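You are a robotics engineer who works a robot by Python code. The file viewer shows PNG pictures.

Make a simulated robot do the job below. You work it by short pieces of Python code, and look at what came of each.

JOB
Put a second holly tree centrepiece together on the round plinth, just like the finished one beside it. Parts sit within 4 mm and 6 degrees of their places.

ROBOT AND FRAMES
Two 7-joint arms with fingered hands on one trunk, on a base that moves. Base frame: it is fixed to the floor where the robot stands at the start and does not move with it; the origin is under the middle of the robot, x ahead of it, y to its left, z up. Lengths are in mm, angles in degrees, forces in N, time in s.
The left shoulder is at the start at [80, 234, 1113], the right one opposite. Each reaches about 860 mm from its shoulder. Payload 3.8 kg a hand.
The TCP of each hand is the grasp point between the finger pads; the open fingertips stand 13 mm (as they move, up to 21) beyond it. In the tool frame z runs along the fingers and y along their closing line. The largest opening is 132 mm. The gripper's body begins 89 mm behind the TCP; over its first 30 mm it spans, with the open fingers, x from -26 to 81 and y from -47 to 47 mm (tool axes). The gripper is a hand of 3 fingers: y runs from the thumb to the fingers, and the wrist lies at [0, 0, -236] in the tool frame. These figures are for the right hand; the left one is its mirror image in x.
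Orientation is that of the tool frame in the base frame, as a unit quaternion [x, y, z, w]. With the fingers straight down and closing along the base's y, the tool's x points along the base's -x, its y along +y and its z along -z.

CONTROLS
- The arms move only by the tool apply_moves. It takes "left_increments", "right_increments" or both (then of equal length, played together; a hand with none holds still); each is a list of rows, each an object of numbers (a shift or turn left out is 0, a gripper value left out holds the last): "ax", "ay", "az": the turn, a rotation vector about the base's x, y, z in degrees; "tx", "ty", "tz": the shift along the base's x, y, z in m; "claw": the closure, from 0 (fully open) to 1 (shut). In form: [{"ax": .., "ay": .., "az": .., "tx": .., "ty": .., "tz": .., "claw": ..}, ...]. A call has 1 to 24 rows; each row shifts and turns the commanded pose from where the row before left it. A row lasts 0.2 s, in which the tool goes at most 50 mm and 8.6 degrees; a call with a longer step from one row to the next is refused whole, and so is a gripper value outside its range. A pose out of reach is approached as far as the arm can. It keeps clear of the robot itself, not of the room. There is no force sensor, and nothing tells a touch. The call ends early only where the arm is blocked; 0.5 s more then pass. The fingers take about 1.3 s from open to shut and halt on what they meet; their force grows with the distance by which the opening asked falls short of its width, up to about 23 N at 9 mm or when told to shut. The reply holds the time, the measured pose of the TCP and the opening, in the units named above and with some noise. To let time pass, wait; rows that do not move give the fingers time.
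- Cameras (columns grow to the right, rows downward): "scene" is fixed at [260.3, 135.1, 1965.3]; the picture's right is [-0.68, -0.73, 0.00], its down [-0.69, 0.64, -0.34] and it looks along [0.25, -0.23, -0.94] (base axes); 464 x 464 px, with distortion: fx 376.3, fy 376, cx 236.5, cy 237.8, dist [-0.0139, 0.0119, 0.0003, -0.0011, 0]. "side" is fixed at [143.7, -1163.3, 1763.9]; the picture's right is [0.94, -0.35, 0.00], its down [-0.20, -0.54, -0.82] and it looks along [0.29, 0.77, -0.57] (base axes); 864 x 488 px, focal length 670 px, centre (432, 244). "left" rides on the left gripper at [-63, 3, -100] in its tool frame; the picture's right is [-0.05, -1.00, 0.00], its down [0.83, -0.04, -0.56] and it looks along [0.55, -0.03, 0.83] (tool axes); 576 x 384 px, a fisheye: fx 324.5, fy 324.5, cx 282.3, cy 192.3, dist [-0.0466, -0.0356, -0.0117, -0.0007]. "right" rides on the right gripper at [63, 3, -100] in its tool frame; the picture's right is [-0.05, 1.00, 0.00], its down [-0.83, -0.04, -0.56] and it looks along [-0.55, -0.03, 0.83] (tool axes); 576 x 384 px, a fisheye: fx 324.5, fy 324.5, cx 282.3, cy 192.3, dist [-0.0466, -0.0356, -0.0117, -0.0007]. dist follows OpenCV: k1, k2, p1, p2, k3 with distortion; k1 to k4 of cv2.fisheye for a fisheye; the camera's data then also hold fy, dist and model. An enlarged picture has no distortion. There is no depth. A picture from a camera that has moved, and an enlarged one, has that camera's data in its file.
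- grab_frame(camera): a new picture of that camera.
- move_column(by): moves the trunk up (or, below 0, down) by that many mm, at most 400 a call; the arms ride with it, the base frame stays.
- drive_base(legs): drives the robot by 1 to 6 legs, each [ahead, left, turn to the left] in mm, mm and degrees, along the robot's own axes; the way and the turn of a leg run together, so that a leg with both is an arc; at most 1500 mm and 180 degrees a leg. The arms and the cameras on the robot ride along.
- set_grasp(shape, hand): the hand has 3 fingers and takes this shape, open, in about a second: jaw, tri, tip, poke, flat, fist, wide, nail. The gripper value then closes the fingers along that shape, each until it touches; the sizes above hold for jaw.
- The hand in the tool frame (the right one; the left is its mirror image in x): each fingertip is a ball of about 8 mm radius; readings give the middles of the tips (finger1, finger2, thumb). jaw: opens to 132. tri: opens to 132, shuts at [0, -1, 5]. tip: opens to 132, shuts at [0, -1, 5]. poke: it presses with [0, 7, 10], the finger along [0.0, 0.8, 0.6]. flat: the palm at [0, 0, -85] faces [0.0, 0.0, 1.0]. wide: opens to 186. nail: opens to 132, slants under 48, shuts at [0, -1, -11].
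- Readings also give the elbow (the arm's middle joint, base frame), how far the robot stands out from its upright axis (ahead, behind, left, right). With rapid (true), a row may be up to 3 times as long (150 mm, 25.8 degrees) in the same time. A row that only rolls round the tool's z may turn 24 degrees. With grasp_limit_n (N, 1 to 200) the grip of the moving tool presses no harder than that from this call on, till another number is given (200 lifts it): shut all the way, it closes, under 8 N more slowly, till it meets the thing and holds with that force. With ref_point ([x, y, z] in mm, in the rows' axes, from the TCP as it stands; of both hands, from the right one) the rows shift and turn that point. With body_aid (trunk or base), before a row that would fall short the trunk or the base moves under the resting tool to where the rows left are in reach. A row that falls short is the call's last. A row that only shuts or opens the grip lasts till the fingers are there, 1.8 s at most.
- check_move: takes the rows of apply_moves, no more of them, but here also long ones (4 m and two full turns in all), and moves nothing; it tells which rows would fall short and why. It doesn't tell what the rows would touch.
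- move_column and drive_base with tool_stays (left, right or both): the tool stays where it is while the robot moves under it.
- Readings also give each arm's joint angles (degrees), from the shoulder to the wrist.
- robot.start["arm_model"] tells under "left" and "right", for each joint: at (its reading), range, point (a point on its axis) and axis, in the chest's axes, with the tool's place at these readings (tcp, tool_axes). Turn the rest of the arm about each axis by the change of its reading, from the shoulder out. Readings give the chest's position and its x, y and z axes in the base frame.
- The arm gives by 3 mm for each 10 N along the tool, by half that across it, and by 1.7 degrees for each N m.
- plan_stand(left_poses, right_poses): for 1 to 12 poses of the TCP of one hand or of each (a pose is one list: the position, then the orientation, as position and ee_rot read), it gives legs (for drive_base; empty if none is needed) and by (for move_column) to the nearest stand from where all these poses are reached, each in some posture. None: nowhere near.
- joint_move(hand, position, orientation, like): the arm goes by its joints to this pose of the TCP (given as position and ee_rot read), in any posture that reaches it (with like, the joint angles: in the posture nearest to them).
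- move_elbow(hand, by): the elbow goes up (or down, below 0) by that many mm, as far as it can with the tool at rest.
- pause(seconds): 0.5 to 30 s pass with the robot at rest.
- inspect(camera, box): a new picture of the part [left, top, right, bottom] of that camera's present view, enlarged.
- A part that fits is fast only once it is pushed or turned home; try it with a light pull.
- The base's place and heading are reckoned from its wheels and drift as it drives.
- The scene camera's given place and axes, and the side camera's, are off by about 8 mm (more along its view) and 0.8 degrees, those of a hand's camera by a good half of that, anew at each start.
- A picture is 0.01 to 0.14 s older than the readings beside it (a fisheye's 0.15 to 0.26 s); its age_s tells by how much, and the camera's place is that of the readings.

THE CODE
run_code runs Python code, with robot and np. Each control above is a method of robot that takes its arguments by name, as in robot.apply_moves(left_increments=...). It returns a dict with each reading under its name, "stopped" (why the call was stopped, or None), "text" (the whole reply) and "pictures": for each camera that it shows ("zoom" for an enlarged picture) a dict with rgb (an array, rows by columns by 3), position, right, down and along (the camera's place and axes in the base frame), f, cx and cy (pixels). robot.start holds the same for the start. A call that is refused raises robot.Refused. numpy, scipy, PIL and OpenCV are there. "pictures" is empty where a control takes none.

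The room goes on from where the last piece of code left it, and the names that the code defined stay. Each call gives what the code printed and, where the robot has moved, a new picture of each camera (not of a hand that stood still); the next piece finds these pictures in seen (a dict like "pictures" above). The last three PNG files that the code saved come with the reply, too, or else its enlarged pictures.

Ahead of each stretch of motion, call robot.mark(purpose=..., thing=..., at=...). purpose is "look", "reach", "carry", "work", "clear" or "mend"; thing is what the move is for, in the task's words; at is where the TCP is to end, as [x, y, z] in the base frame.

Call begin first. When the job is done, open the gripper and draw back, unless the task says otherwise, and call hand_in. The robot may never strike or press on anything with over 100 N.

Request:
begin()

```text
The code runs in /workdir/runs/start0.
clock: 0.0
left_position: [370.9, 14.1, 987.9]
left_ee_rot: [0.001, 1.0, 0.0, 0.001]
left_grip_width: 132.1
left_shape: jaw
left_fingertips: [[-11.6, 73.7, 5.4], [11.2, 74.3, 4.7], [0.2, -74.6, 3.1]]
left_joint angles: [121.3, 46.1, -67.5, 115.5, -73.2, 94.5, 7.9]
left_elbow: [383.6, 312.6, 1189.9]
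right_position: [337.3, -282.0, 1164.5]
right_ee_rot: [0.0, 1.0, 0.0, 0.0]
right_grip_width: 131.8
right_shape: jaw
right_fingertips: [[12.4, 73.9, 4.4], [-12.0, 74.5, 4.7], [0.5, -76.0, 3.7]]
right_joint angles: [28.3, 136.8, 28.0, 107.1, -36.9, 98.9, 130.2]
right_elbow: [103.8, -452.8, 1332.1]
trunk travel left (down, up): [-400.0, 82.0]
robot x, y, heading: [-4.9, 0.6, -0.1]
stands out: [459.0, 280.0, 369.0, 535.0]
chest position: [32.3, 0.3, 1100.3]
chest axes: [[0.9148, 0.0, -0.4039], [0.0, 1.0, 0.0], [0.4039, 0.0, 0.9148]]
at 0 s; pictures: scene, right, left, side
```

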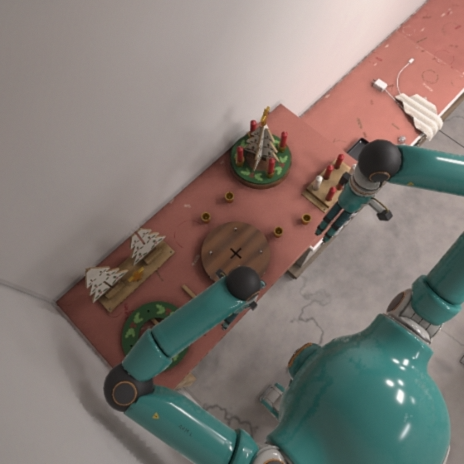

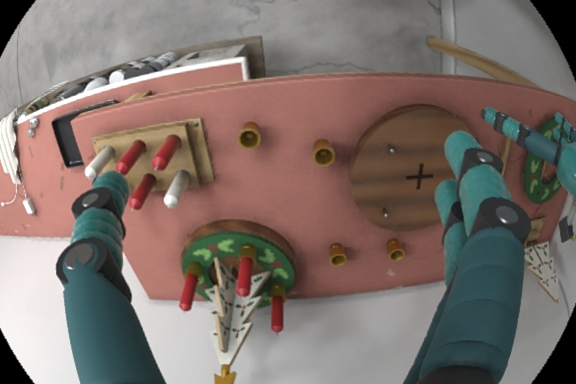

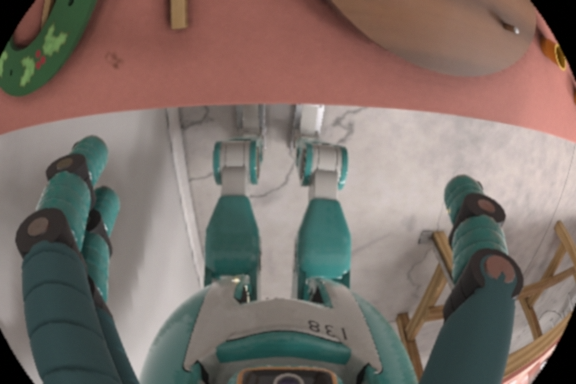

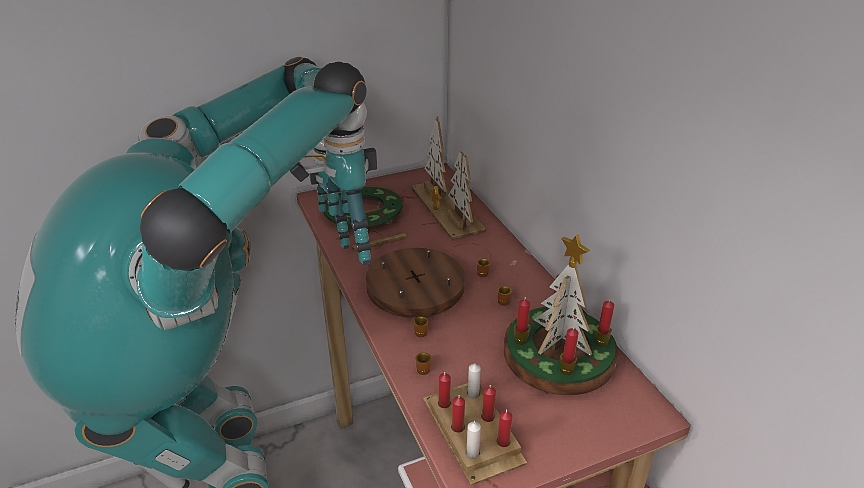

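```python
import os, json
from PIL import Image
print(os.getcwd())
print(robot.start.keys())
print(robot.start['text'])
for k,v in robot.start['pictures'].items():
    print(k,{a:(b if a!='rgb' else b.shape) for a,b in v.items()})
print(robot.start['arm_model'])
Z={}
def zoom(name,cam,box):
    r=robot.inspect(camera=cam,box=box)
    p=r['pictures']['zoom']; Z[name]=p
    Image.fromarray(p['rgb']).save(name+'.png')
    print(name,{a:(b if a!='rgb' else b.shape) for a,b in p.items()})
    return p
zoom('s_model','side',[480,220,660,400])
zoom('s_trees','side',[390,105,530,245])
zoom('s_plinth','side',[345,215,525,385]);
```

```text
/workdir/runs/start0
dict_keys(['stopped', 'text', 'clock', 'left_position', 'left_ee_rot', 'left_grip_width', 'left_shape', 'left_fingertips', 'left_joint angles', 'left_elbow', 'right_position', 'right_ee_rot', 'right_grip_width', 'right_shape', 'right_fingertips', 'right_joint angles', 'right_elbow', 'trunk travel left (down, up)', 'robot x, y, heading', 'stands out', 'chest position', 'chest axes', 'pictures', 'arm_model'])
clock: 0.0
left_position: [370.9, 14.1, 987.9]
left_ee_rot: [0.001, 1.0, 0.0, 0.001]
left_grip_width: 132.1
left_shape: jaw
left_fingertips: [[-11.6, 73.7, 5.4], [11.2, 74.3, 4.7], [0.2, -74.6, 3.1]]
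left_joint angles: [121.3, 46.1, -67.5, 115.5, -73.2, 94.5, 7.9]
left_elbow: [383.6, 312.6, 1189.9]
right_position: [337.3, -282.0, 1164.5]
right_ee_rot: [0.0, 1.0, 0.0, 0.0]
right_grip_width: 131.8
right_shape: jaw
right_fingertips: [[12.4, 73.9, 4.4], [-12.0, 74.5, 4.7], [0.5, -76.0, 3.7]]
right_joint angles: [28.3, 136.8, 28.0, 107.1, -36.9, 98.9, 130.2]
right_elbow: [103.8, -452.8, 1332.1]
trunk travel left (down, up): [-400.0, 82.0]
robot x, y, heading: [-4.9, 0.6, -0.1]
stands out: [459.0, 280.0, 369.0, 535.0]
chest position: [32.3, 0.3, 1100.3]
chest axes: [[0.9148, 0.0, -0.4039], [0.0, 1.0, 0.0], [0.4039, 0.0, 0.9148]]
scene {'position': array([ 260.3,  135.1, 1965.3]), 'right': array([-0.6809, -0.7324,  0.    ]), 'down': array([-0.6888,  0.6403, -0.3399]), 'along': array([ 0.249 , -0.2314, -0.9405]), 'f': 376.3, 'cx': 236.5, 'cy': 237.8, 'fy': 376.0, 'dist': array([-0.0139,  0.0119,  0.0003, -0.0011,  0.    ]), 'model': 'radial', 'age_s': 0.105, 'rgb': (464, 464, 3)}
right {'position': array([ 275.1, -276.8, 1264.9]), 'right': array([5.230e-02, 9.986e-01, 5.000e-04]), 'down': array([ 0.8307, -0.0438,  0.555 ]), 'along': array([ 0.5543, -0.0286, -0.8319]), 'f': 324.5, 'cx': 282.3, 'cy': 192.3, 'fy': 324.5, 'dist': array([-0.0466, -0.0356, -0.0117, -0.0007]), 'model': 'fisheye', 'age_s': 0.211, 'rgb': (384, 576, 3)}
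left {'position': array([ 434.1,   17.5, 1087. ]), 'right': array([ 5.210e-02, -9.986e-01,  5.000e-04]), 'down': array([-0.8305, -0.043 ,  0.5554]), 'along': array([-0.5546, -0.0293, -0.8315]), 'f': 324.5, 'cx': 282.3, 'cy': 192.3, 'fy': 324.5, 'dist': array([-0.0466, -0.0356, -0.0117, -0.0007]), 'model': 'fisheye', 'age_s': 0.206, 'rgb': (384, 576, 3)}
side {'position': array([  143.7, -1163.3,  1763.9]), 'right': array([ 0.9372, -0.3487,  0.    ]), 'down': array([-0.2003, -0.5383, -0.8186]), 'along': array([ 0.2854,  0.7672, -0.5744]), 'f': 670.4, 'cx': 432.0, 'cy': 244.0, 'age_s': 0.089, 'rgb': (488, 864, 3)}
{'left': {'at': [121.3, 46.08, -67.51, 115.49, -73.18, 94.55, 7.91], 'range': [[-66.0, 170.0], [-23.0, 147.0], [-147.0, 147.0], [2.0, 144.0], [-164.0, 164.0], [-115.0, 115.0], [-172.0, 172.0]], 'point': [[20.0, 173.9, 0.0], [37.4, 233.7, 29.6], [109.8, 265.4, 85.4], [284.0, 311.5, 224.4], [291.4, 214.3, 245.3], [259.6, 14.4, 248.9], [281.8, 14.4, 198.5]], 'axis': [[0.0, -0.9553, -0.2955], [-0.5194, -0.2525, 0.8163], [-0.7481, -0.3272, -0.5773], [0.6379, -0.115, -0.7615], [0.1569, 0.9875, -0.0176], [0.9063, -0.1369, 0.3998], [-0.4036, 0.0002, 0.915]], 'slides': [False, False, False, False, False, False, False], 'tcp': [355.0, 14.4, 32.6], 'tool_axes': [[-0.915, -0.0007, -0.4036], [-0.0005, 1.0, -0.0004], [0.4036, -0.0002, -0.915]]}, 'right': {'at': [28.27, 136.75, 27.98, 107.11, -36.91, 98.92, 130.21], 'range': [[-66.0, 170.0], [-23.0, 147.0], [-147.0, 147.0], [2.0, 144.0], [-164.0, 164.0], [-115.0, 115.0], [-172.0, 172.0]], 'point': [[20.0, -173.9, 0.0], [29.7, -242.2, 2.3], [7.1, -310.2, 67.3], [-28.4, -455.4, 239.0], [29.9, -410.6, 306.4], [156.8, -281.5, 396.8], [179.1, -281.5, 346.5]], 'axis': [[0.0, -0.9553, 0.2955], [-0.8807, -0.14, -0.4525], [-0.2337, -0.7026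, 0.6722], [-0.777, 0.5505, 0.3053], [0.6274, 0.6377, 0.4469], [-0.5904, 0.7638, -0.2609], [0.4042, 0.0, -0.9147]], 'slides': [False, False, False, False, False, False, False], 'tcp': [252.4, -281.5, 180.7], 'tool_axes': [[-0.9147, 0.0001, -0.4042], [0.0001, 1.0, 0.0001], [0.4042, 0.0, -0.9147]]}}
s_model {'position': array([  143.7, -1163.3,  1763.9]), 'right': array([ 0.9372, -0.3487,  0.    ]), 'down': array([-0.2003, -0.5383, -0.8186]), 'along': array([ 0.2854,  0.7672, -0.5744]), 'f': 1817.5, 'cx': 57.9, 'cy': 65.1, 'age_s': 0.089, 'rgb': (488, 864, 3)}
s_trees {'position': array([  143.7, -1163.3,  1763.9]), 'right': array([ 0.9372, -0.3487,  0.    ]), 'down': array([-0.2003, -0.5383, -0.8186]), 'along': array([ 0.2854,  0.7672, -0.5744]), 'f': 2336.8, 'cx': 334.4, 'cy': 484.5, 'age_s': 0.089, 'rgb': (488, 864, 3)}
s_plinth {'position': array([  143.7, -1163.3,  1763.9]), 'right': array([ 0.9372, -0.3487,  0.    ]), 'down': array([-0.2003, -0.5383, -0.8186]), 'along': array([ 0.2854,  0.7672, -0.5744]), 'f': 1924.4, 'cx': 423.4, 'cy': 83.2, 'age_s': 0.089, 'rgb': (488, 864, 3)}
at 0 s; pictures: s_model.png, s_trees.png, s_plinth.png
```

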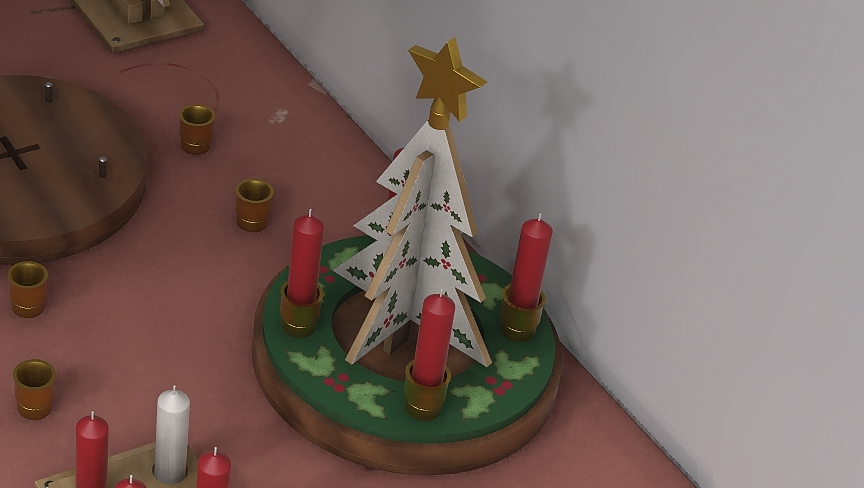

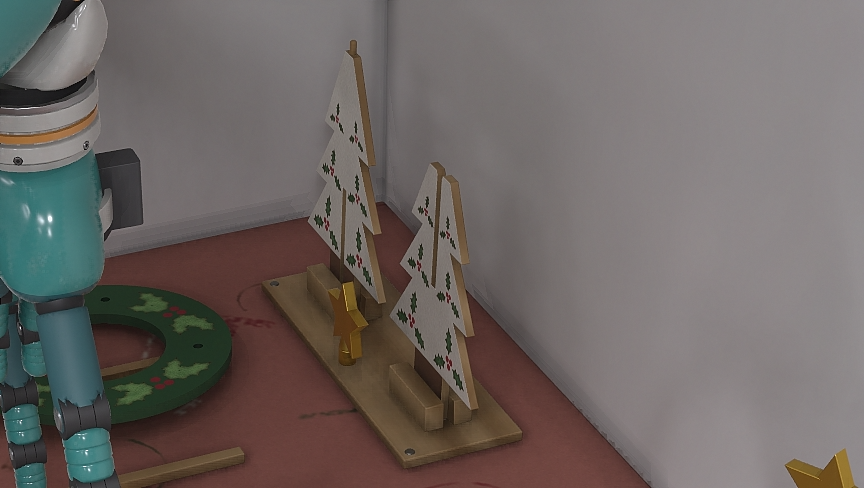

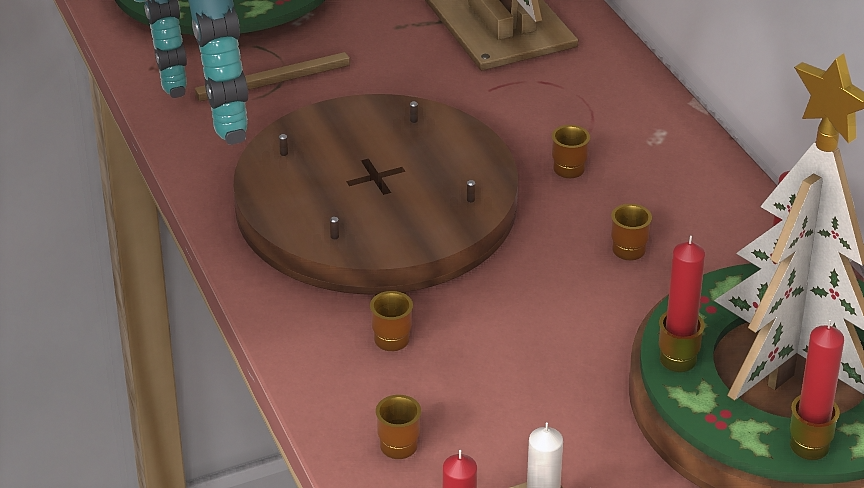

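```python
zoom('t_model','scene',[215,95,315,195])
zoom('t_trees','scene',[75,215,185,325])
zoom('t_plinth','scene',[185,185,315,315]);
```

```text
t_model {'position': array([ 260.3,  135.1, 1965.3]), 'right': array([-0.6809, -0.7324,  0.    ]), 'down': array([-0.6888,  0.6403, -0.3399]), 'along': array([ 0.249 , -0.2314, -0.9405]), 'f': 1736.0, 'cx': 99.8, 'cy': 661.4, 'age_s': 0.105, 'rgb': (464, 464, 3)}
t_trees {'position': array([ 260.3,  135.1, 1965.3]), 'right': array([-0.6809, -0.7324,  0.    ]), 'down': array([-0.6888,  0.6403, -0.3399]), 'along': array([ 0.249 , -0.2314, -0.9405]), 'f': 1584.1, 'cx': 680.5, 'cy': 96.2, 'age_s': 0.105, 'rgb': (464, 464, 3)}
t_plinth {'position': array([ 260.3,  135.1, 1965.3]), 'right': array([-0.6809, -0.7324,  0.    ]), 'down': array([-0.6888,  0.6403, -0.3399]), 'along': array([ 0.249 , -0.2314, -0.9405]), 'f': 1339.6, 'cx': 183.7, 'cy': 188.4, 'age_s': 0.105, 'rgb': (464, 464, 3)}
at 0 s; pictures: t_model.png, t_trees.png, t_plinth.png
```

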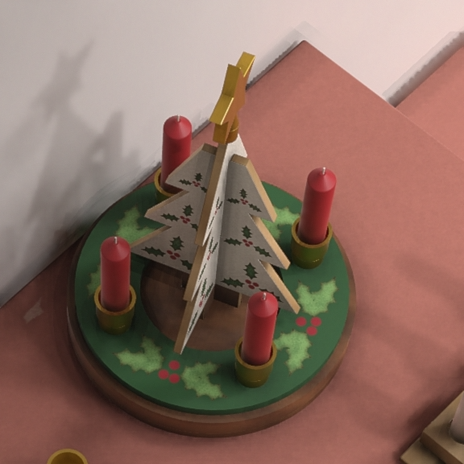

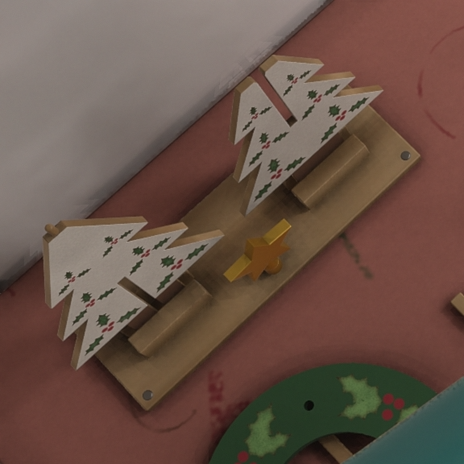

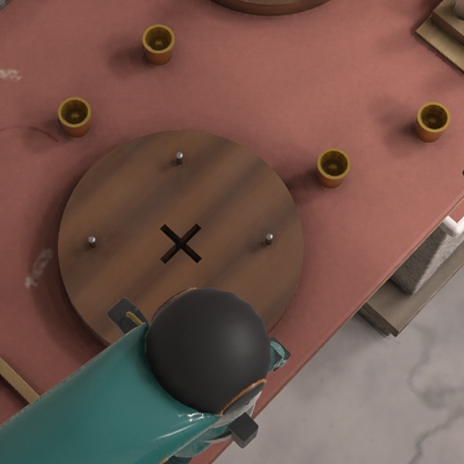

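```python
zoom('t_wreath','scene',[110,270,220,380])
zoom('s_candles','side',[400,345,550,488])
zoom('s_wreath','side',[305,165,435,265]);
```

```text
t_wreath {'position': array([ 260.3,  135.1, 1965.3]), 'right': array([-0.6809, -0.7324,  0.    ]), 'down': array([-0.6888,  0.6403, -0.3399]), 'along': array([ 0.249 , -0.2314, -0.9405]), 'f': 1582.9, 'cx': 532.8, 'cy': -135.8, 'age_s': 0.105, 'rgb': (464, 464, 3)}
s_candles {'position': array([  143.7, -1163.3,  1763.9]), 'right': array([ 0.9372, -0.3487,  0.    ]), 'down': array([-0.2003, -0.5383, -0.8186]), 'along': array([ 0.2854,  0.7672, -0.5744]), 'f': 2287.7, 'cx': 285.3, 'cy': -344.7, 'age_s': 0.089, 'rgb': (488, 864, 3)}
s_wreath {'position': array([  143.7, -1163.3,  1763.9]), 'right': array([ 0.9372, -0.3487,  0.    ]), 'down': array([-0.2003, -0.5383, -0.8186]), 'along': array([ 0.2854,  0.7672, -0.5744]), 'f': 3271.5, 'cx': 734.6, 'cy': 385.5, 'age_s': 0.089, 'rgb': (488, 864, 3)}
at 0 s; pictures: t_wreath.png, s_candles.png, s_wreath.png
```

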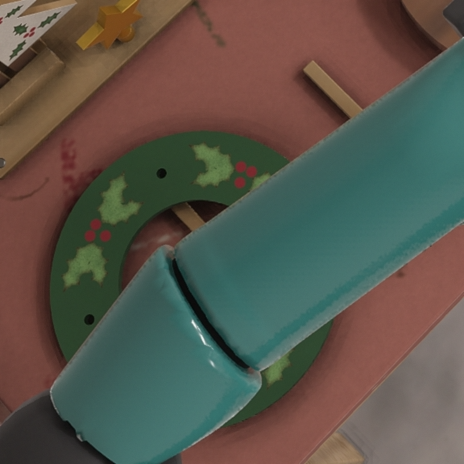

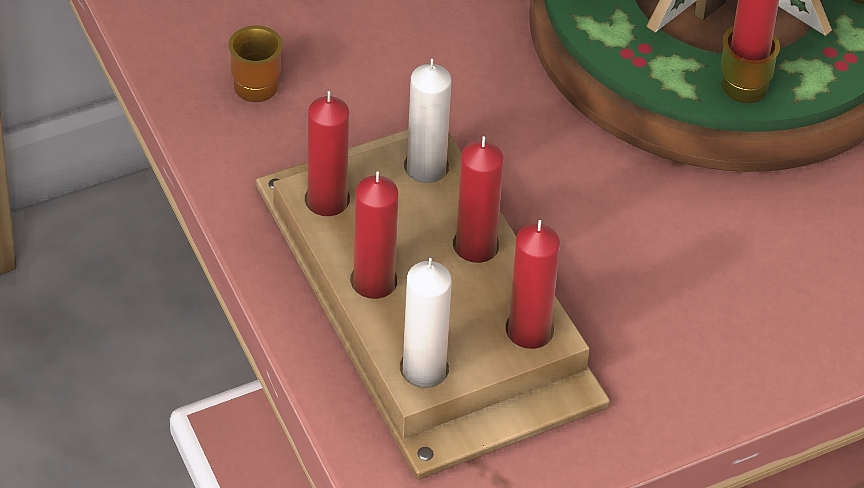

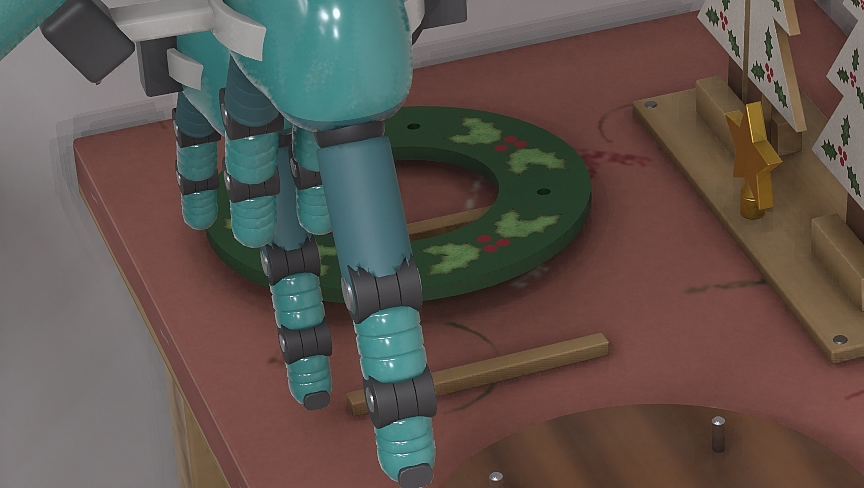

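```python
import cv2
from scipy.spatial.transform import Rotation as Rot
from scipy.optimize import least_squares
np.set_printoptions(precision=2,suppress=True,linewidth=150)
def camR(p): 
    R=np.array([p['right'],p['down'],p['along']],float).T
    U,S,Vt=np.linalg.svd(R); return U@Vt
def Kof(p): return np.array([[p['f'],0,p['cx']],[0,p.get('fy',p['f']),p['cy']],[0,0,1.]])
def unproj(p,u,v):
    pt=np.array([[[u,v]]],float)
    m=p.get('model')
    if m=='fisheye': x,y=cv2.fisheye.undistortPoints(pt,Kof(p),np.array(p['dist'],float))[0,0]
    elif m=='radial': x,y=cv2.undistortPoints(pt,Kof(p),np.array(p['dist'],float))[0,0]
    else: x,y=(u-p['cx'])/p['f'],(v-p['cy'])/p['f']
    d=np.array([x,y,1.]); return d/np.linalg.norm(d)
def ray(p,u,v): return np.array(p['position'],float),camR(p)@unproj(p,u,v)
def proj(p,X):
    X=np.atleast_2d(np.array(X,float)); c=(X-p['position'])@camR(p)
    m=p.get('model')
    if m=='fisheye': o=cv2.fisheye.projectPoints(c[None],np.zeros(3),np.zeros(3),Kof(p),np.array(p['dist'],float))[0][0]
    elif m=='radial': o=cv2.projectPoints(c,np.zeros(3),np.zeros(3),Kof(p),np.array(p['dist'],float))[0][:,0]
    else: o=c[:,:2]/c[:,2:]*p['f']+[p['cx'],p['cy']]
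    return o
def tri(*obs):
    A=np.zeros((3,3));b=np.zeros(3);rs=[]
    for p,u,v in obs:
        o,d=ray(p,u,v);M=np.eye(3)-np.outer(d,d);A+=M;b+=M@o;rs.append((o,M))
    X=np.linalg.solve(A,b)
    return X,np.array([np.linalg.norm(M@(X-o)) for o,M in rs])
def onz(p,u,v,z):
    o,d=ray(p,u,v);return o+d*(z-o[2])/d[2]
S=robot.start['pictures']
a,b=Z['t_plinth'],Z['s_plinth']
for n,p,q in [('cross',(181,243),(375,176)),('pinA',(180,156),(471,182)),('pinB',(92,240),(414,103)),('pinC',(269,237),(334,218)),
  ('cup1',(74,110),(571,135)),('cup2',(158,38),(632,215)),('cup3',(333,162),(391,303)),('cup4',(432,115),(398,407))]:
    print(n,*tri((a,*p),(b,*q)))
a,b=Z['t_trees'],Z['s_trees']
for n,p,q in [('screw1',(405,156),(409,452)),('screw2',(147,395),(275,283)),('peg',(49,228),(353,42))]:
    print(n,*tri((a,*p),(b,*q)))
a,b=Z['t_wreath'],Z['s_wreath']
for n,p,q in [('hole1',(161,173),(543,191)),('hole2',(89,319),(413,127)),('stickend',(308,65),(606,338))]:
    print(n,*tri((a,*p),(b,*q)))
a,b=Z['t_model'],Z['s_model']
for n,p,q in [('w1',(116,238),(310,210)),('w2',(265,294),(442,291)),('w3',(323,168),(540,215)),('star',(247,54),(452,39))]:
    print(n,*tri((a,*p),(b,*q)))
zoom('r_plinth','right',[340,90,500,240])
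zoom('r_model','right',[160,210,320,384])
zoom('l_wreath','left',[0,0,200,130]);
```

```text
cross [507.03 -94.06 889.36] [3.79 3.79]
pinA [ 562.39 -143.17  904.08] [2.35 2.35]
pinB [556.83 -38.53 905.64] [2.37 2.37]
pinC [ 457.68 -148.03  904.25] [3.73 3.73]
cup1 [ 658.23 -106.87  896.65] [2.46 2.46]
cup2 [ 660.87 -207.64  894.47] [2.06 2.06]
cup3 [ 469.52 -237.18  895.25] [4.63 4.63]
cup4 [ 441.43 -331.07  894.47] [5.28 5.28]
screw1 [648.8   44.03 874.22] [2.11 2.11]
screw2 [635.42 282.37 878.76] [1.57 1.57]
peg [ 679.83  238.56 1085.63] [0.89 0.89]
hole1 [551.51 205.64 886.38] [2.9 2.9]
hole2 [509.72 300.4  880.46] [3.36 3.36]
stickend [544.06  84.25 874.63] [2.58 2.58]
w1 [ 688.58 -309.06  971.88] [42.91 42.91]
w2 [ 680.   -395.56  929.72] [25.1 25.1]
w3 [ 695.31 -447.7  1025.48] [35.24 35.24]
star [ 692.94 -384.76 1138.43] [2.16 2.16]
r_plinth {'position': array([ 275.1, -276.8, 1264.9]), 'right': array([0.05, 1.  , 0.  ]), 'down': array([ 0.83, -0.04,  0.56]), 'along': array([ 0.55, -0.03, -0.83]), 'f': 816.0, 'cx': -147.5, 'cy': 382.4, 'age_s': 0.211, 'rgb': (576, 576, 3)}
r_model {'position': array([ 275.1, -276.8, 1264.9]), 'right': array([0.05, 1.  , 0.  ]), 'down': array([ 0.83, -0.04,  0.56]), 'along': array([ 0.55, -0.03, -0.83]), 'f': 828.5, 'cx': 429.4, 'cy': -45.7, 'age_s': 0.211, 'rgb': (576, 576, 3)}
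l_wreath {'position': array([ 434.1,   17.5, 1087. ]), 'right': array([ 0.05, -1.  ,  0.  ]), 'down': array([-0.83, -0.04,  0.56]), 'along': array([-0.55, -0.03, -0.83]), 'f': 296.2, 'cx': 635.0, 'cy': 635.0, 'age_s': 0.206, 'rgb': (576, 576, 3)}
at 0 s; pictures: r_plinth.png, r_model.png, l_wreath.png
```

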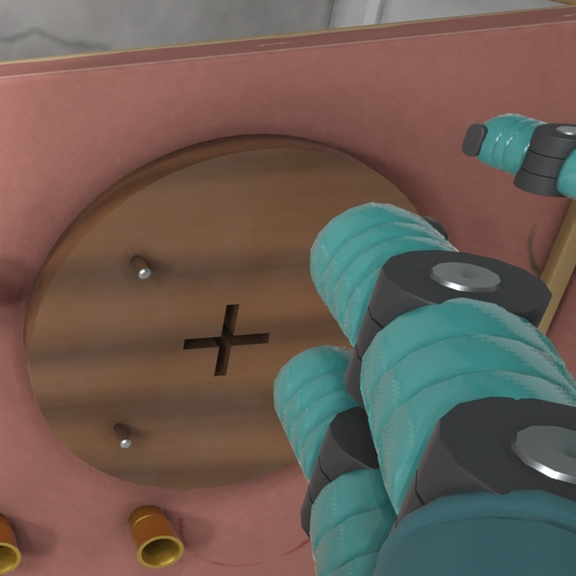

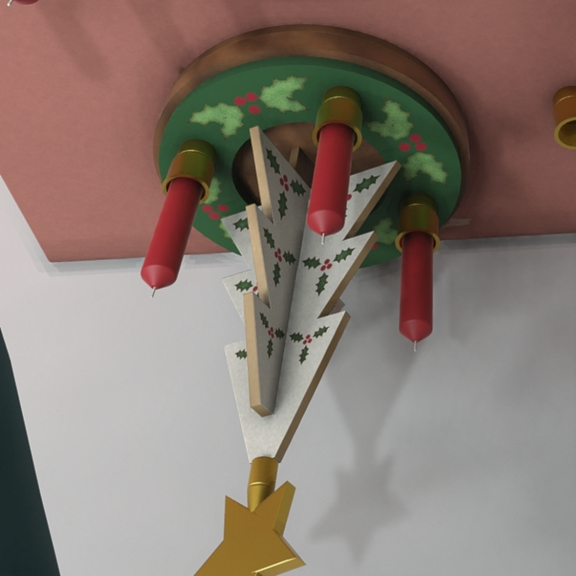

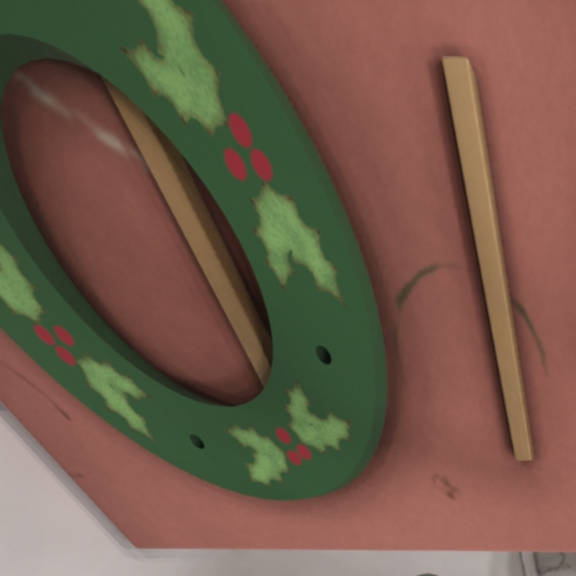

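```python
import time
def zoom(name,cam,box,save=True,verbose=False):
    r=robot.inspect(camera=cam,box=[int(round(b)) for b in box])
    p=r['pictures']['zoom']; p['cam']=cam; Z[name]=p
    if save: Image.fromarray(p['rgb']).save(name+'.png')
    if verbose: print(name,{a:(b if a!='rgb' else b.shape) for a,b in p.items()})
    return p
zoom('s_plinth6','side',[345,240,489,321],verbose=True)
zoom('t_plinth6','scene',[197,215,274,292],verbose=True)
zoom('s_wreath6','side',[305,178,449,259],verbose=True);
```

```text
s_plinth6 {'position': array([  143.7, -1163.3,  1763.9]), 'right': array([ 0.94, -0.35,  0.  ]), 'down': array([-0.2 , -0.54, -0.82]), 'along': array([ 0.29,  0.77, -0.57]), 'f': 4022.3, 'cx': 522.0, 'cy': 25.0, 'age_s': 0.089, 'rgb': (488, 864, 3), 'cam': 'side'}
t_plinth6 {'position': array([ 260.3,  135.1, 1965.3]), 'right': array([-0.68, -0.73,  0.  ]), 'down': array([-0.69,  0.64, -0.34]), 'along': array([ 0.25, -0.23, -0.94]), 'f': 2263.5, 'cx': 237.6, 'cy': 137.4, 'age_s': 0.105, 'rgb': (464, 464, 3), 'cam': 'scene'}
s_wreath6 {'position': array([  143.7, -1163.3,  1763.9]), 'right': array([ 0.94, -0.35,  0.  ]), 'down': array([-0.2 , -0.54, -0.82]), 'along': array([ 0.29,  0.77, -0.57]), 'f': 4022.3, 'cx': 762.0, 'cy': 397.0, 'age_s': 0.089, 'rgb': (488, 864, 3), 'cam': 'side'}
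at 0 s; pictures: s_plinth6.png, t_plinth6.png, s_wreath6.png
```

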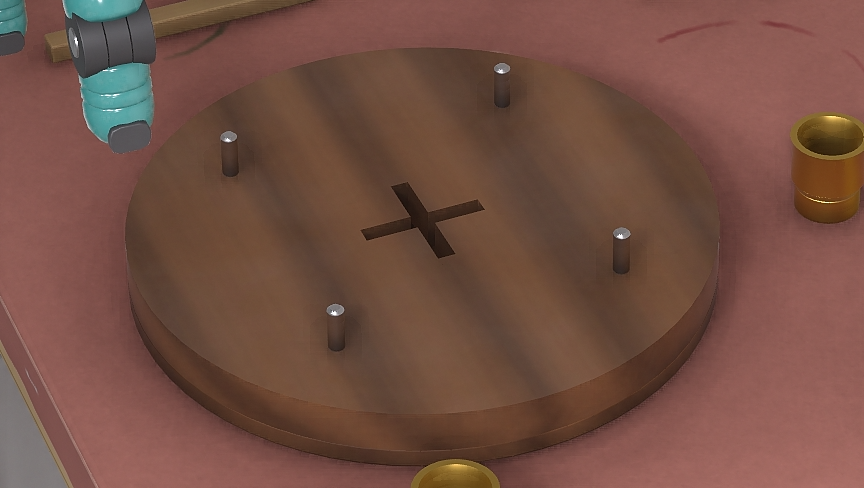

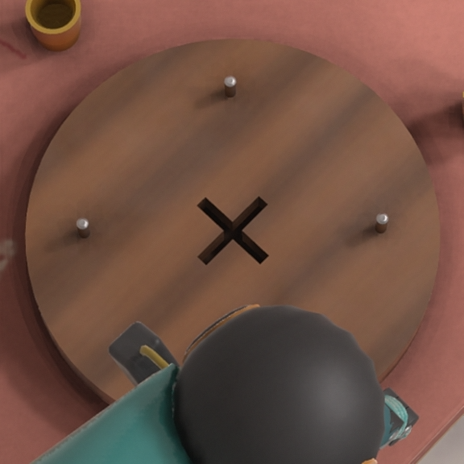

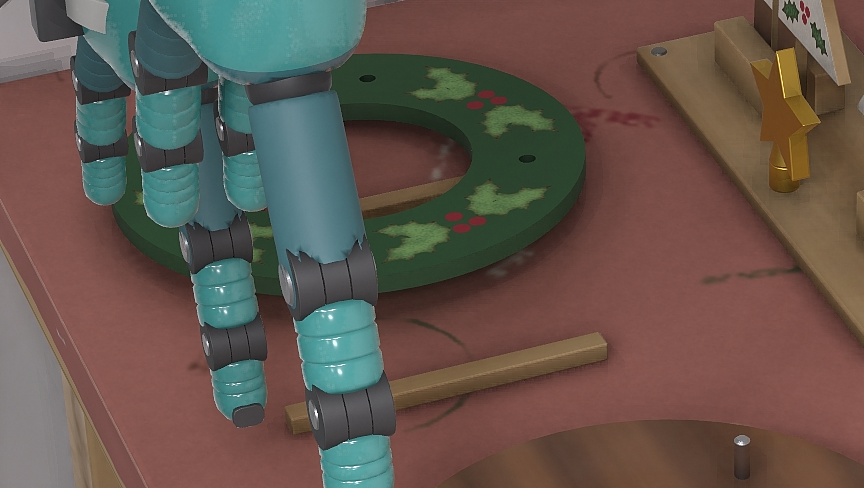

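```python
for i in range(5):
    r=robot.grab_frame(camera='right')
    p=r['pictures']['right']
    print([k for k in r.keys()] if i==0 else '', r.get('right_position'), r.get('right_ee_rot'), p['position'], np.round(p['along'],4).tolist(), np.round(p['right'],4).tolist(),p['age_s'])
print(r['text'])
print([m for m in dir(robot) if not m.startswith('_')])
```

```text
['stopped', 'text', 'taken', 'pictures'] None None [ 275.1 -276.8 1264.9] [0.5543, -0.0286, -0.8319] [0.0523, 0.9986, 0.0005] 0.211
 None None [ 275.1 -276.8 1264.9] [0.5543, -0.0286, -0.8319] [0.0523, 0.9986, 0.0005] 0.211
 None None [ 275.1 -276.8 1264.9] [0.5543, -0.0286, -0.8319] [0.0523, 0.9986, 0.0005] 0.211
 None None [ 275.1 -276.8 1264.9] [0.5543, -0.0286, -0.8319] [0.0523, 0.9986, 0.0005] 0.211
 None None [ 275.1 -276.8 1264.9] [0.5543, -0.0286, -0.8319] [0.0523, 0.9986, 0.0005] 0.211
taken
['Refused', 'start']
at 0 s; pictures: none, as the robot has not moved
```

```python
from PIL import ImageDraw
CUR=dict(S)   # latest full pictures per camera
SIZE={'scene':(464,464),'side':(864,488),'left':(576,384),'right':(576,384)}
def zoom_at(cam,X,mag=6,name=None,uv=None):
    if uv is None: u,v=proj(CUR[cam],X)[0]
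    else: u,v=uv
    W,H=SIZE[cam]; w,h=W/mag,H/mag
    if cam in('left','right'): h=w
    l=min(max(u-w/2,0),W-w); t=min(max(v-h/2,0),H-h)
    return zoom(name or '_tmp',cam,[l,t,l+w,t+h],save=name is not None)
PATCH={}
def tile(p,u,v,half=24,sc=5,label=''):
    im=Image.fromarray(p['rgb']); u0,v0=int(round(u))-half,int(round(v))-half
    c=im.crop((u0,v0,u0+2*half,v0+2*half)).resize((2*half*sc,)*2,Image.BICUBIC)
    d=ImageDraw.Draw(c); d.text((3,2),label,fill=(255,255,0))
    return c,u0,v0
def montage(items,fn,half=24,sc=4,cols=5):
    # items: list of (label,pic,u,v). Records mapping so picks in montage px can be converted
    n=len(items); rows=(n+cols-1)//cols; s=2*half*sc
    M=Image.new('RGB',(cols*s,rows*s)); rec=[]
    for i,(lab,p,u,v) in enumerate(items):
        c,u0,v0=tile(p,u,v,half,sc,lab); x,y=(i%cols)*s,(i//cols)*s
        d=ImageDraw.Draw(c); d.rectangle((0,0,s-1,s-1),outline=(0,0,0))
        M.paste(c,(x,y)); rec.append((lab,p,u0,v0,x,y,s,sc))
    M.save(fn+'.png'); PATCH[fn]=rec
def pick(fn,x,y):
    for lab,p,u0,v0,X,Y,s,sc in PATCH[fn]:
        if X<=x<X+s and Y<=y<Y+s: return lab,p,u0+(x-X)/sc,v0+(y-Y)/sc   # continuous coords (pixel corner origin)
rough={'pinA':[562.4,-143.2,904],'pinB':[556.8,-38.5,905.6],'pinC':[457.7,-148,904.3],'cross':[507,-94,889.4],
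'cup1':[658.2,-106.9,896.7],'cup2':[660.9,-207.6,894.5],'cup3':[469.5,-237.2,895.3],'cup4':[441.4,-331.1,894.5]}
zoom('t_cand','scene',[290,140,367,217]); zoom('r_cand','right',[75,100,225,230]); zoom('r_left','right',[480,90,576,310]);
```

```text
at 0 s; pictures: t_cand.png, r_cand.png, r_left.png
```

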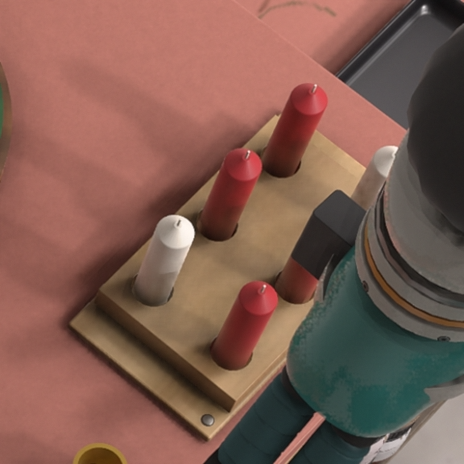

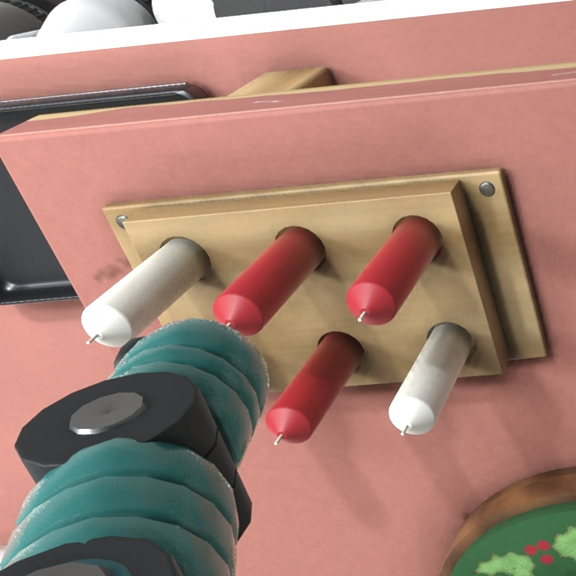

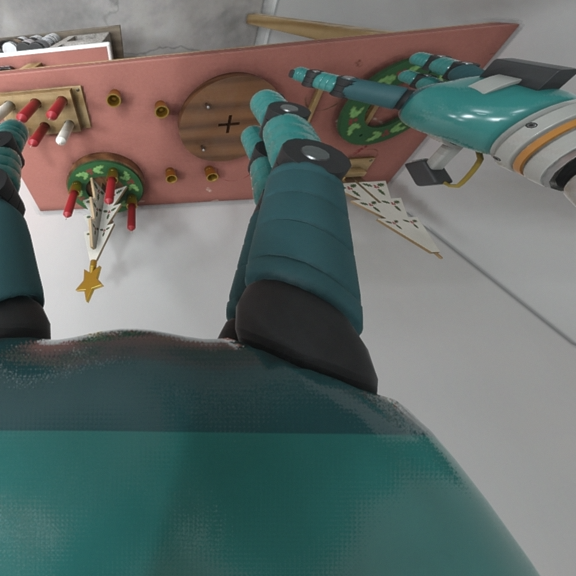

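```python
OBS=[]  # (name, pic, u, v)
def add(pn,d):
    p=Z[pn] if isinstance(pn,str) else pn
    for k,(u,v) in d.items(): OBS.append((k,p,u,v))
for n,c in [('s_model','side'),('s_trees','side'),('s_plinth','side'),('t_model','scene'),('t_trees','scene'),('t_plinth','scene'),('t_wreath','scene'),('s_candles','side'),('s_wreath','side'),('r_plinth','right'),('r_model','right'),('l_wreath','left')]: Z[n]['cam']=c
for k in S: S[k]['cam']=k
add('s_plinth6',dict(pinA=(621,233),pinB=(502,68),pinC=(335,310),pinD=(228,136),xm_p=(360,230),xm_m=(366,240),xp_p=(478,200),xp_m=(485,209),yp_m=(391,185),yp_p=(408,182),ym_m=(438,258),ym_p=(455,253)))
add('t_plinth6',dict(pinA=(230,82),pinB=(82,224),pinC=(382,219),xp_p=(197,205),xp_m=(205,197),xm_p=(261,264),xm_m=(269,256),ym_p=(260,196),ym_m=(268,204),yp_p=(198,257),yp_m=(206,265)))
add('r_plinth',dict(pinC=(145,273),pinA=(126,442),xm_m=(227,305),xm_p=(239,304),xp_m=(214,376),xp_p=(226,375),ym_m=(184,339),ym_p=(183,349),yp_m=(269,334),yp_p=(269,343),cup1=(160,551)))
add('s_candles',dict(R1=(329,92),R2=(378,172),W3=(430,258),W4=(432,59),R5=(484,137),R6=(540,220),cs1=(425,453),cup4=(256,43)))
add('t_cand',dict(R1=(263,286),W4=(179,219),R5=(248,150),R6=(315,85),cs2=(208,420)))
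add('r_cand',dict(R1=(360,321),R2=(226,327),W3=(87,343),W4=(403,434),R5=(276,444),cs2=(487,189),cs1=(122,220)))
add('t_plinth',dict(cup1=(74,110),cup2=(158,38),cup3=(333,162),cup4=(432,115)))
add('s_plinth',dict(cup1=(571,135),cup2=(632,215),cup3=(391,303),cup4=(398,407)))
add('t_trees',dict(ts1=(405,156),ts2=(147,395),peg=(49,228)))
add('s_trees',dict(ts1=(409,452),ts2=(275,283),peg=(353,42)))
add('t_wreath',dict(h1=(161,173),h2=(89,319)))
add('s_wreath6',dict(h1=(527,159),h2=(367,78)))
add('t_model',dict(m1=(116,237),m2=(265,292),m3=(323,167),m4=(178,115),mstar=(248,54)))
add('s_model',dict(m2=(310,209),m3=(442,290),m4=(540,214)))
add('r_model',dict(m1=(415,351),m2=(323,244),m3=(153,297)))
CORR={c:np.zeros(6) for c in ['scene','side','left','right']}
def cpic(p,corr=None):
    c=(corr or CORR)[p['cam']]; q=dict(p); R=camR(p)
    R2=R@Rot.from_rotvec(np.radians(c[3:])).as_matrix()
    q['position']=np.array(p['position'],float)+R@c[:3]; q['right'],q['down'],q['along']=R2.T
    return q
def BA(obs,extra=None,verbose=True):
    names=[n for n in dict.fromkeys(o[0] for o in obs) if sum(o[0]==n for o in obs)>1]
    X0={n:tri(*[(cpic(p),u,v) for k,p,u,v in obs if k==n])[0] for n in names}
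    cams=list(CORR); ob=[(names.index(k),p,camR(p),unproj(p,u,v),p['f']) for k,p,u,v in obs if k in names]
    sig={'scene':[8,8,12,.8,.8,.8],'side':[8,8,12,.8,.8,.8],'left':[3,3,3,.45,.45,.45],'right':[3,3,3,.45,.45,.45]}
    def f(x):
        c={k:x[6*i:6*i+6] for i,k in enumerate(cams)}; X=x[24:].reshape(-1,3); r=[]
        Rc={k:Rot.from_rotvec(np.radians(c[k][3:])).as_matrix() for k in cams}
        for i,p,R,d,ff in ob:
            k=p['cam']; v=((X[i]-p['position'])@R-c[k][:3])@Rc[k]
            r+=list((v[:2]/v[2]-d[:2]/d[2])*ff/1.0)
        for k in cams: r+=list(c[k]/sig[k])
        if extra: r+=list(extra(dict(zip(names,X))))
        return np.array(r)
    s=least_squares(f,np.concatenate([CORR[k] for k in cams]+[X0[n] for n in names]),loss='soft_l1',f_scale=2)
    for i,k in enumerate(cams): CORR[k]=s.x[6*i:6*i+6]
    P=dict(zip(names,s.x[24:].reshape(-1,3)))
    if verbose:
        print(CORR); r=s.fun[:2*len(ob)].reshape(-1,2)
        for i,n in enumerate(names): print(n,P[n],[ (p['cam'][:2],round(float(np.linalg.norm(r[j])),1)) for j,(ii,p,*_) in enumerate(ob) if ii==i])
    return P
def flat(P):
    r=[]
    for g,s in [(['cup1','cup2','cup3','cup4'],.3),(['pinA','pinB','pinC'],.3),(['R1','R2','W3','W4','R5','R6'],.4),(['m1','m2','m3','m4'],.5),(['ts1','ts2'],.3),(['cs1','cs2'],.3)]:
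        z=np.array([P[n][2] for n in g if n in P]); r+=list((z-z.mean())/s)
    return r
P=BA(OBS,flat)
```

```text
{'scene': array([  0.41,   2.88, -14.29,   0.02,  -0.18,   0.53]), 'side': array([-0.11, -5.6 ,  9.56, -0.19,  0.25,  0.11]), 'left': array([ 0.,  0.,  0., -0.,  0., -0.]), 'right': array([-1.24, -0.26,  0.89, -0.17, -0.23, -0.25])}
pinA [ 566.93 -140.55  900.79] [('si', 0.5), ('sc', 0.2), ('ri', 0.7)]
pinB [562.47 -34.72 900.82] [('si', 0.3), ('sc', 0.4)]
pinC [ 461.14 -145.43  900.77] [('si', 0.1), ('sc', 0.3), ('ri', 0.4)]
xm_p [489.08 -88.47 885.55] [('si', 0.1), ('sc', 0.2), ('ri', 0.3)]
xm_m [489.36 -94.41 885.37] [('si', 0.3), ('sc', 0.2), ('ri', 0.5)]
xp_p [534.11 -86.31 885.15] [('si', 0.3), ('sc', 0.3), ('ri', 0.7)]
xp_m [534.53 -92.38 885.21] [('si', 0.2), ('sc', 0.3), ('ri', 0.1)]
yp_m [507.79 -68.29 885.84] [('si', 0.4), ('sc', 0.7), ('ri', 1.2)]
yp_p [513.98 -67.81 885.41] [('si', 0.8), ('sc', 1.0), ('ri', 1.2)]
ym_m [ 509.53 -113.05  885.42] [('si', 0.2), ('sc', 0.2), ('ri', 0.4)]
ym_p [ 515.69 -112.89  885.8 ] [('si', 0.5), ('sc', 0.5), ('ri', 0.2)]
cup1 [ 663.02 -104.37  893.15] [('ri', 1.4), ('sc', 1.2), ('si', 0.3)]
R1 [ 442.25 -434.46  957.9 ] [('si', 0.8), ('sc', 0.7), ('ri', 0.8)]
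R2 [ 443.9  -488.49  957.33] [('si', 2.1), ('ri', 2.2)]
W3 [ 446.82 -544.39  958.17] [('si', 0.5), ('ri', 0.6)]
W4 [ 497.1 -431.9  957.9] [('si', 0.3), ('sc', 0.6), ('ri', 0.4)]
R5 [ 499.68 -487.13  957.95] [('si', 0.6), ('sc', 0.7), ('ri', 0.1)]
R6 [ 501.97 -541.68  957.94] [('si', 0.3), ('sc', 0.2)]
cs1 [ 433.31 -577.25  867.42] [('si', 0.4), ('ri', 0.5)]
cup4 [ 442.7  -329.19  893.19] [('si', 1.4), ('sc', 1.7), ('si', 1.5)]
cs2 [ 426.01 -403.24  867.47] [('sc', 0.7), ('ri', 0.6)]
cup2 [ 664.71 -206.47  893.18] [('sc', 0.2), ('si', 0.1)]
cup3 [ 472.16 -234.55  893.24] [('sc', 1.1), ('si', 0.8)]
ts1 [655.89  48.55 869.07] [('sc', 0.3), ('si', 0.3)]
ts2 [645.79 292.22 869.12] [('sc', 0.2), ('si', 0.4)]
peg [ 690.17  246.45 1078.33] [('sc', 0.1), ('si', 0.1)]
h1 [559.87 214.07 877.63] [('sc', 0.5), ('si', 0.3)]
h2 [518.49 311.27 871.31] [('sc', 0.5), ('si', 0.3)]
m1 [ 725.46 -310.73  997.6 ] [('sc', 0.4), ('ri', 0.6)]
m2 [ 627.84 -351.55  997.67] [('sc', 1.1), ('si', 0.5), ('ri', 0.3)]
m3 [ 669.4  -448.96  997.08] [('sc', 0.3), ('si', 1.0), ('ri', 0.5)]
m4 [ 766.5  -408.09  997.28] [('sc', 0.4), ('si', 0.3)]
at 0 s; pictures: none, as the robot has not moved
```

```python
zoom('s_tr_lo','side',[385,168,529,249]); zoom('s_tr_hi','side',[385,110,529,191]); zoom('s_mod_top','side',[500,228,644,309]);
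```

```text
at 0 s; pictures: s_tr_lo.png, s_tr_hi.png, s_mod_top.png
```

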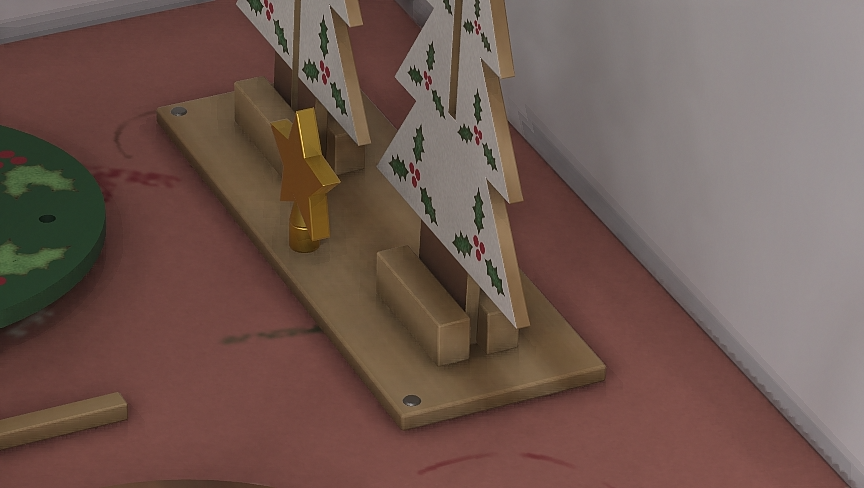

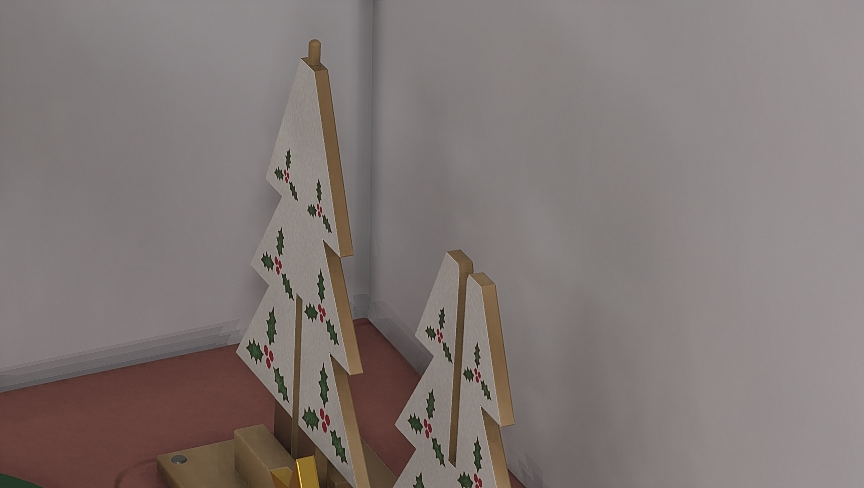

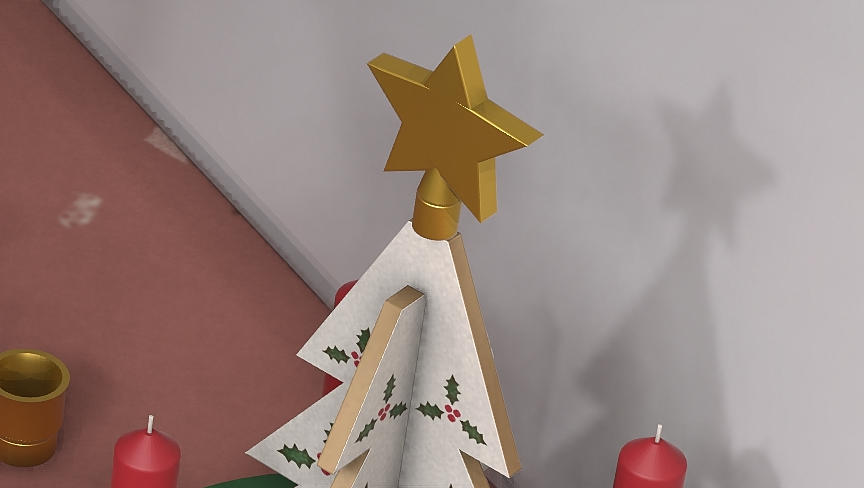

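```python
zoom('t_short','scene',[110,218,187,295]); zoom('t_tall','scene',[76,245,153,322]); zoom('s_mod_lo','side',[490,300,634,381]);
```

```text
at 0 s; pictures: t_short.png, t_tall.png, s_mod_lo.png
```

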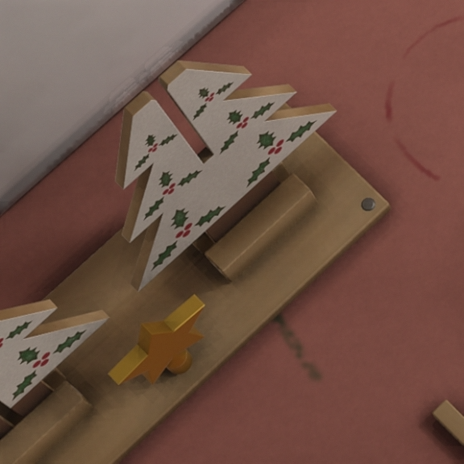

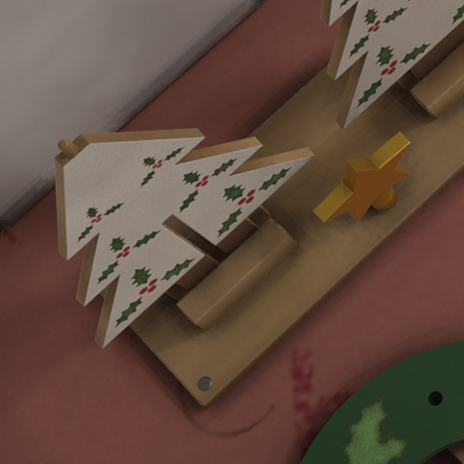

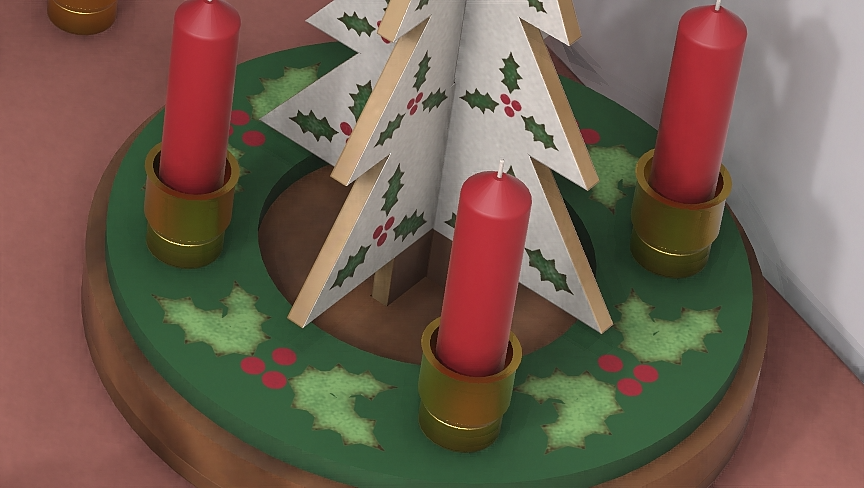

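```python
add('s_tr_lo',dict(s1L=(377,167),s1R=(517,328),s2L=(396,77),s2R=(510,203),t1R=(358,146),stT=(298,110),stL=(272,125),stR=(326,184),stRb=(340,181),stlR=(313,240),stlL=(281,197),ts1=(412,400),ts2=(179,111),rk1=(402,419),rl1=(439,325),rl2=(377,252)))
add('s_tr_hi',dict(s3L=(415,334),s3R=(500,426),sTLo=(447,253),sTLi=(459,263),sTRi=(469,275),sTRo=(482,287),sTRob=(494,285),t1L=(236,351),t2L=(250,264),t3L=(266,177),t3R=(341,257),t2R=(350,375),tTL=(302,59),tTR=(315,71),peg=(315,42)))
add('t_short',dict(s1L=(140,290),s1R=(336,111),s2L=(131,243),s2R=(296,92),s3L=(123,189),s3R=(251,73),sTLo=(133,114),sTLi=(153,98),sTRi=(166,86),sTRo=(185,68),sTRob=(178,60),stT=(149,336),stL=(119,385),stR=(205,305),stRb=(195,295),stlR=(202,338),stlL=(152,385),ts1=(368,205),rk1=(389,206),rl1=(312,194),rl2=(221,272)))
add('t_tall',dict(t1L=(103,348),t2L=(86,305),t3L=(67,260),t1R=(314,153),t2R=(262,145),t3R=(204,135),tTL=(63,166),tTR=(87,144),peg=(64,144),ts2=(205,383)))
def T(*obs): return tri(*[(cpic(Z[p] if isinstance(p,str) else p),u,v) for p,u,v in obs])
def OZ(p,u,v,z): return onz(cpic(Z[p] if isinstance(p,str) else p),u,v,z)
P=BA(OBS,flat,verbose=False); print(CORR)
for n in list(P)[32:]: print(n,P[n], tri(*[(cpic(p),u,v) for k,p,u,v in OBS if k==n])[1].max().round(2))
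```

```text
{'scene': array([  1.91,   4.31, -14.68,   0.11,  -0.27,   0.61]), 'side': array([ 0.46, -6.23,  8.91, -0.22,  0.25,  0.19]), 'left': array([ 0.,  0., -0.,  0.,  0., -0.]), 'right': array([-1.18, -0.11,  1.03, -0.18, -0.24, -0.2 ])}
s1L [686.97 161.12 905.63] 0.14
s1R [693.15  31.05 905.1 ] 0.02
s2L [689.16 148.9  954.06] 0.4
s2R [693.92  43.8  954.31] 0.08
t1R [686.61 180.39 905.15] 0.63
stT [655.55 171.37 933.39] 0.44
stL [654.25 197.6  912.19] 0.22
stR [656.56 142.48 914.4 ] 0.61
stRb [663.26 142.99 914.25] 0.09
stlR [656.18 154.45 880.93] 0.0
stlL [654.19 187.27 883.08] 0.4
rk1 [649.78  40.75 866.59] 0.03
rl1 [674.98  66.59 888.56] 0.9
rl2 [673.33 126.22 888.06] 0.25
s3L [ 691.13  135.35 1002.11] 0.11
s3R [ 694.43   57.54 1001.94] 0.4
sTLo [ 693.84  111.16 1049.1 ] 0.33
sTLi [ 693.77  100.09 1050.06] 0.1
sTRi [ 694.8    92.41 1048.61] 0.04
sTRo [ 695.38   81.09 1049.05] 0.13
sTRob [ 700.34   81.   1049.06] 0.24
t1L [680.56 312.2  905.56] 0.06
t2L [682.25 298.29 954.86] 0.01
t3L [ 684.77  285.34 1001.65] 0.12
t3R [ 688.53  207.37 1001.5 ] 0.34
t2R [687.35 193.76 954.09] 0.08
tTL [ 688.61  253.27 1068.7 ] 0.03
tTR [ 689.33  240.43 1068.9 ] 0.01
at 0 s; pictures: none, as the robot has not moved
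```

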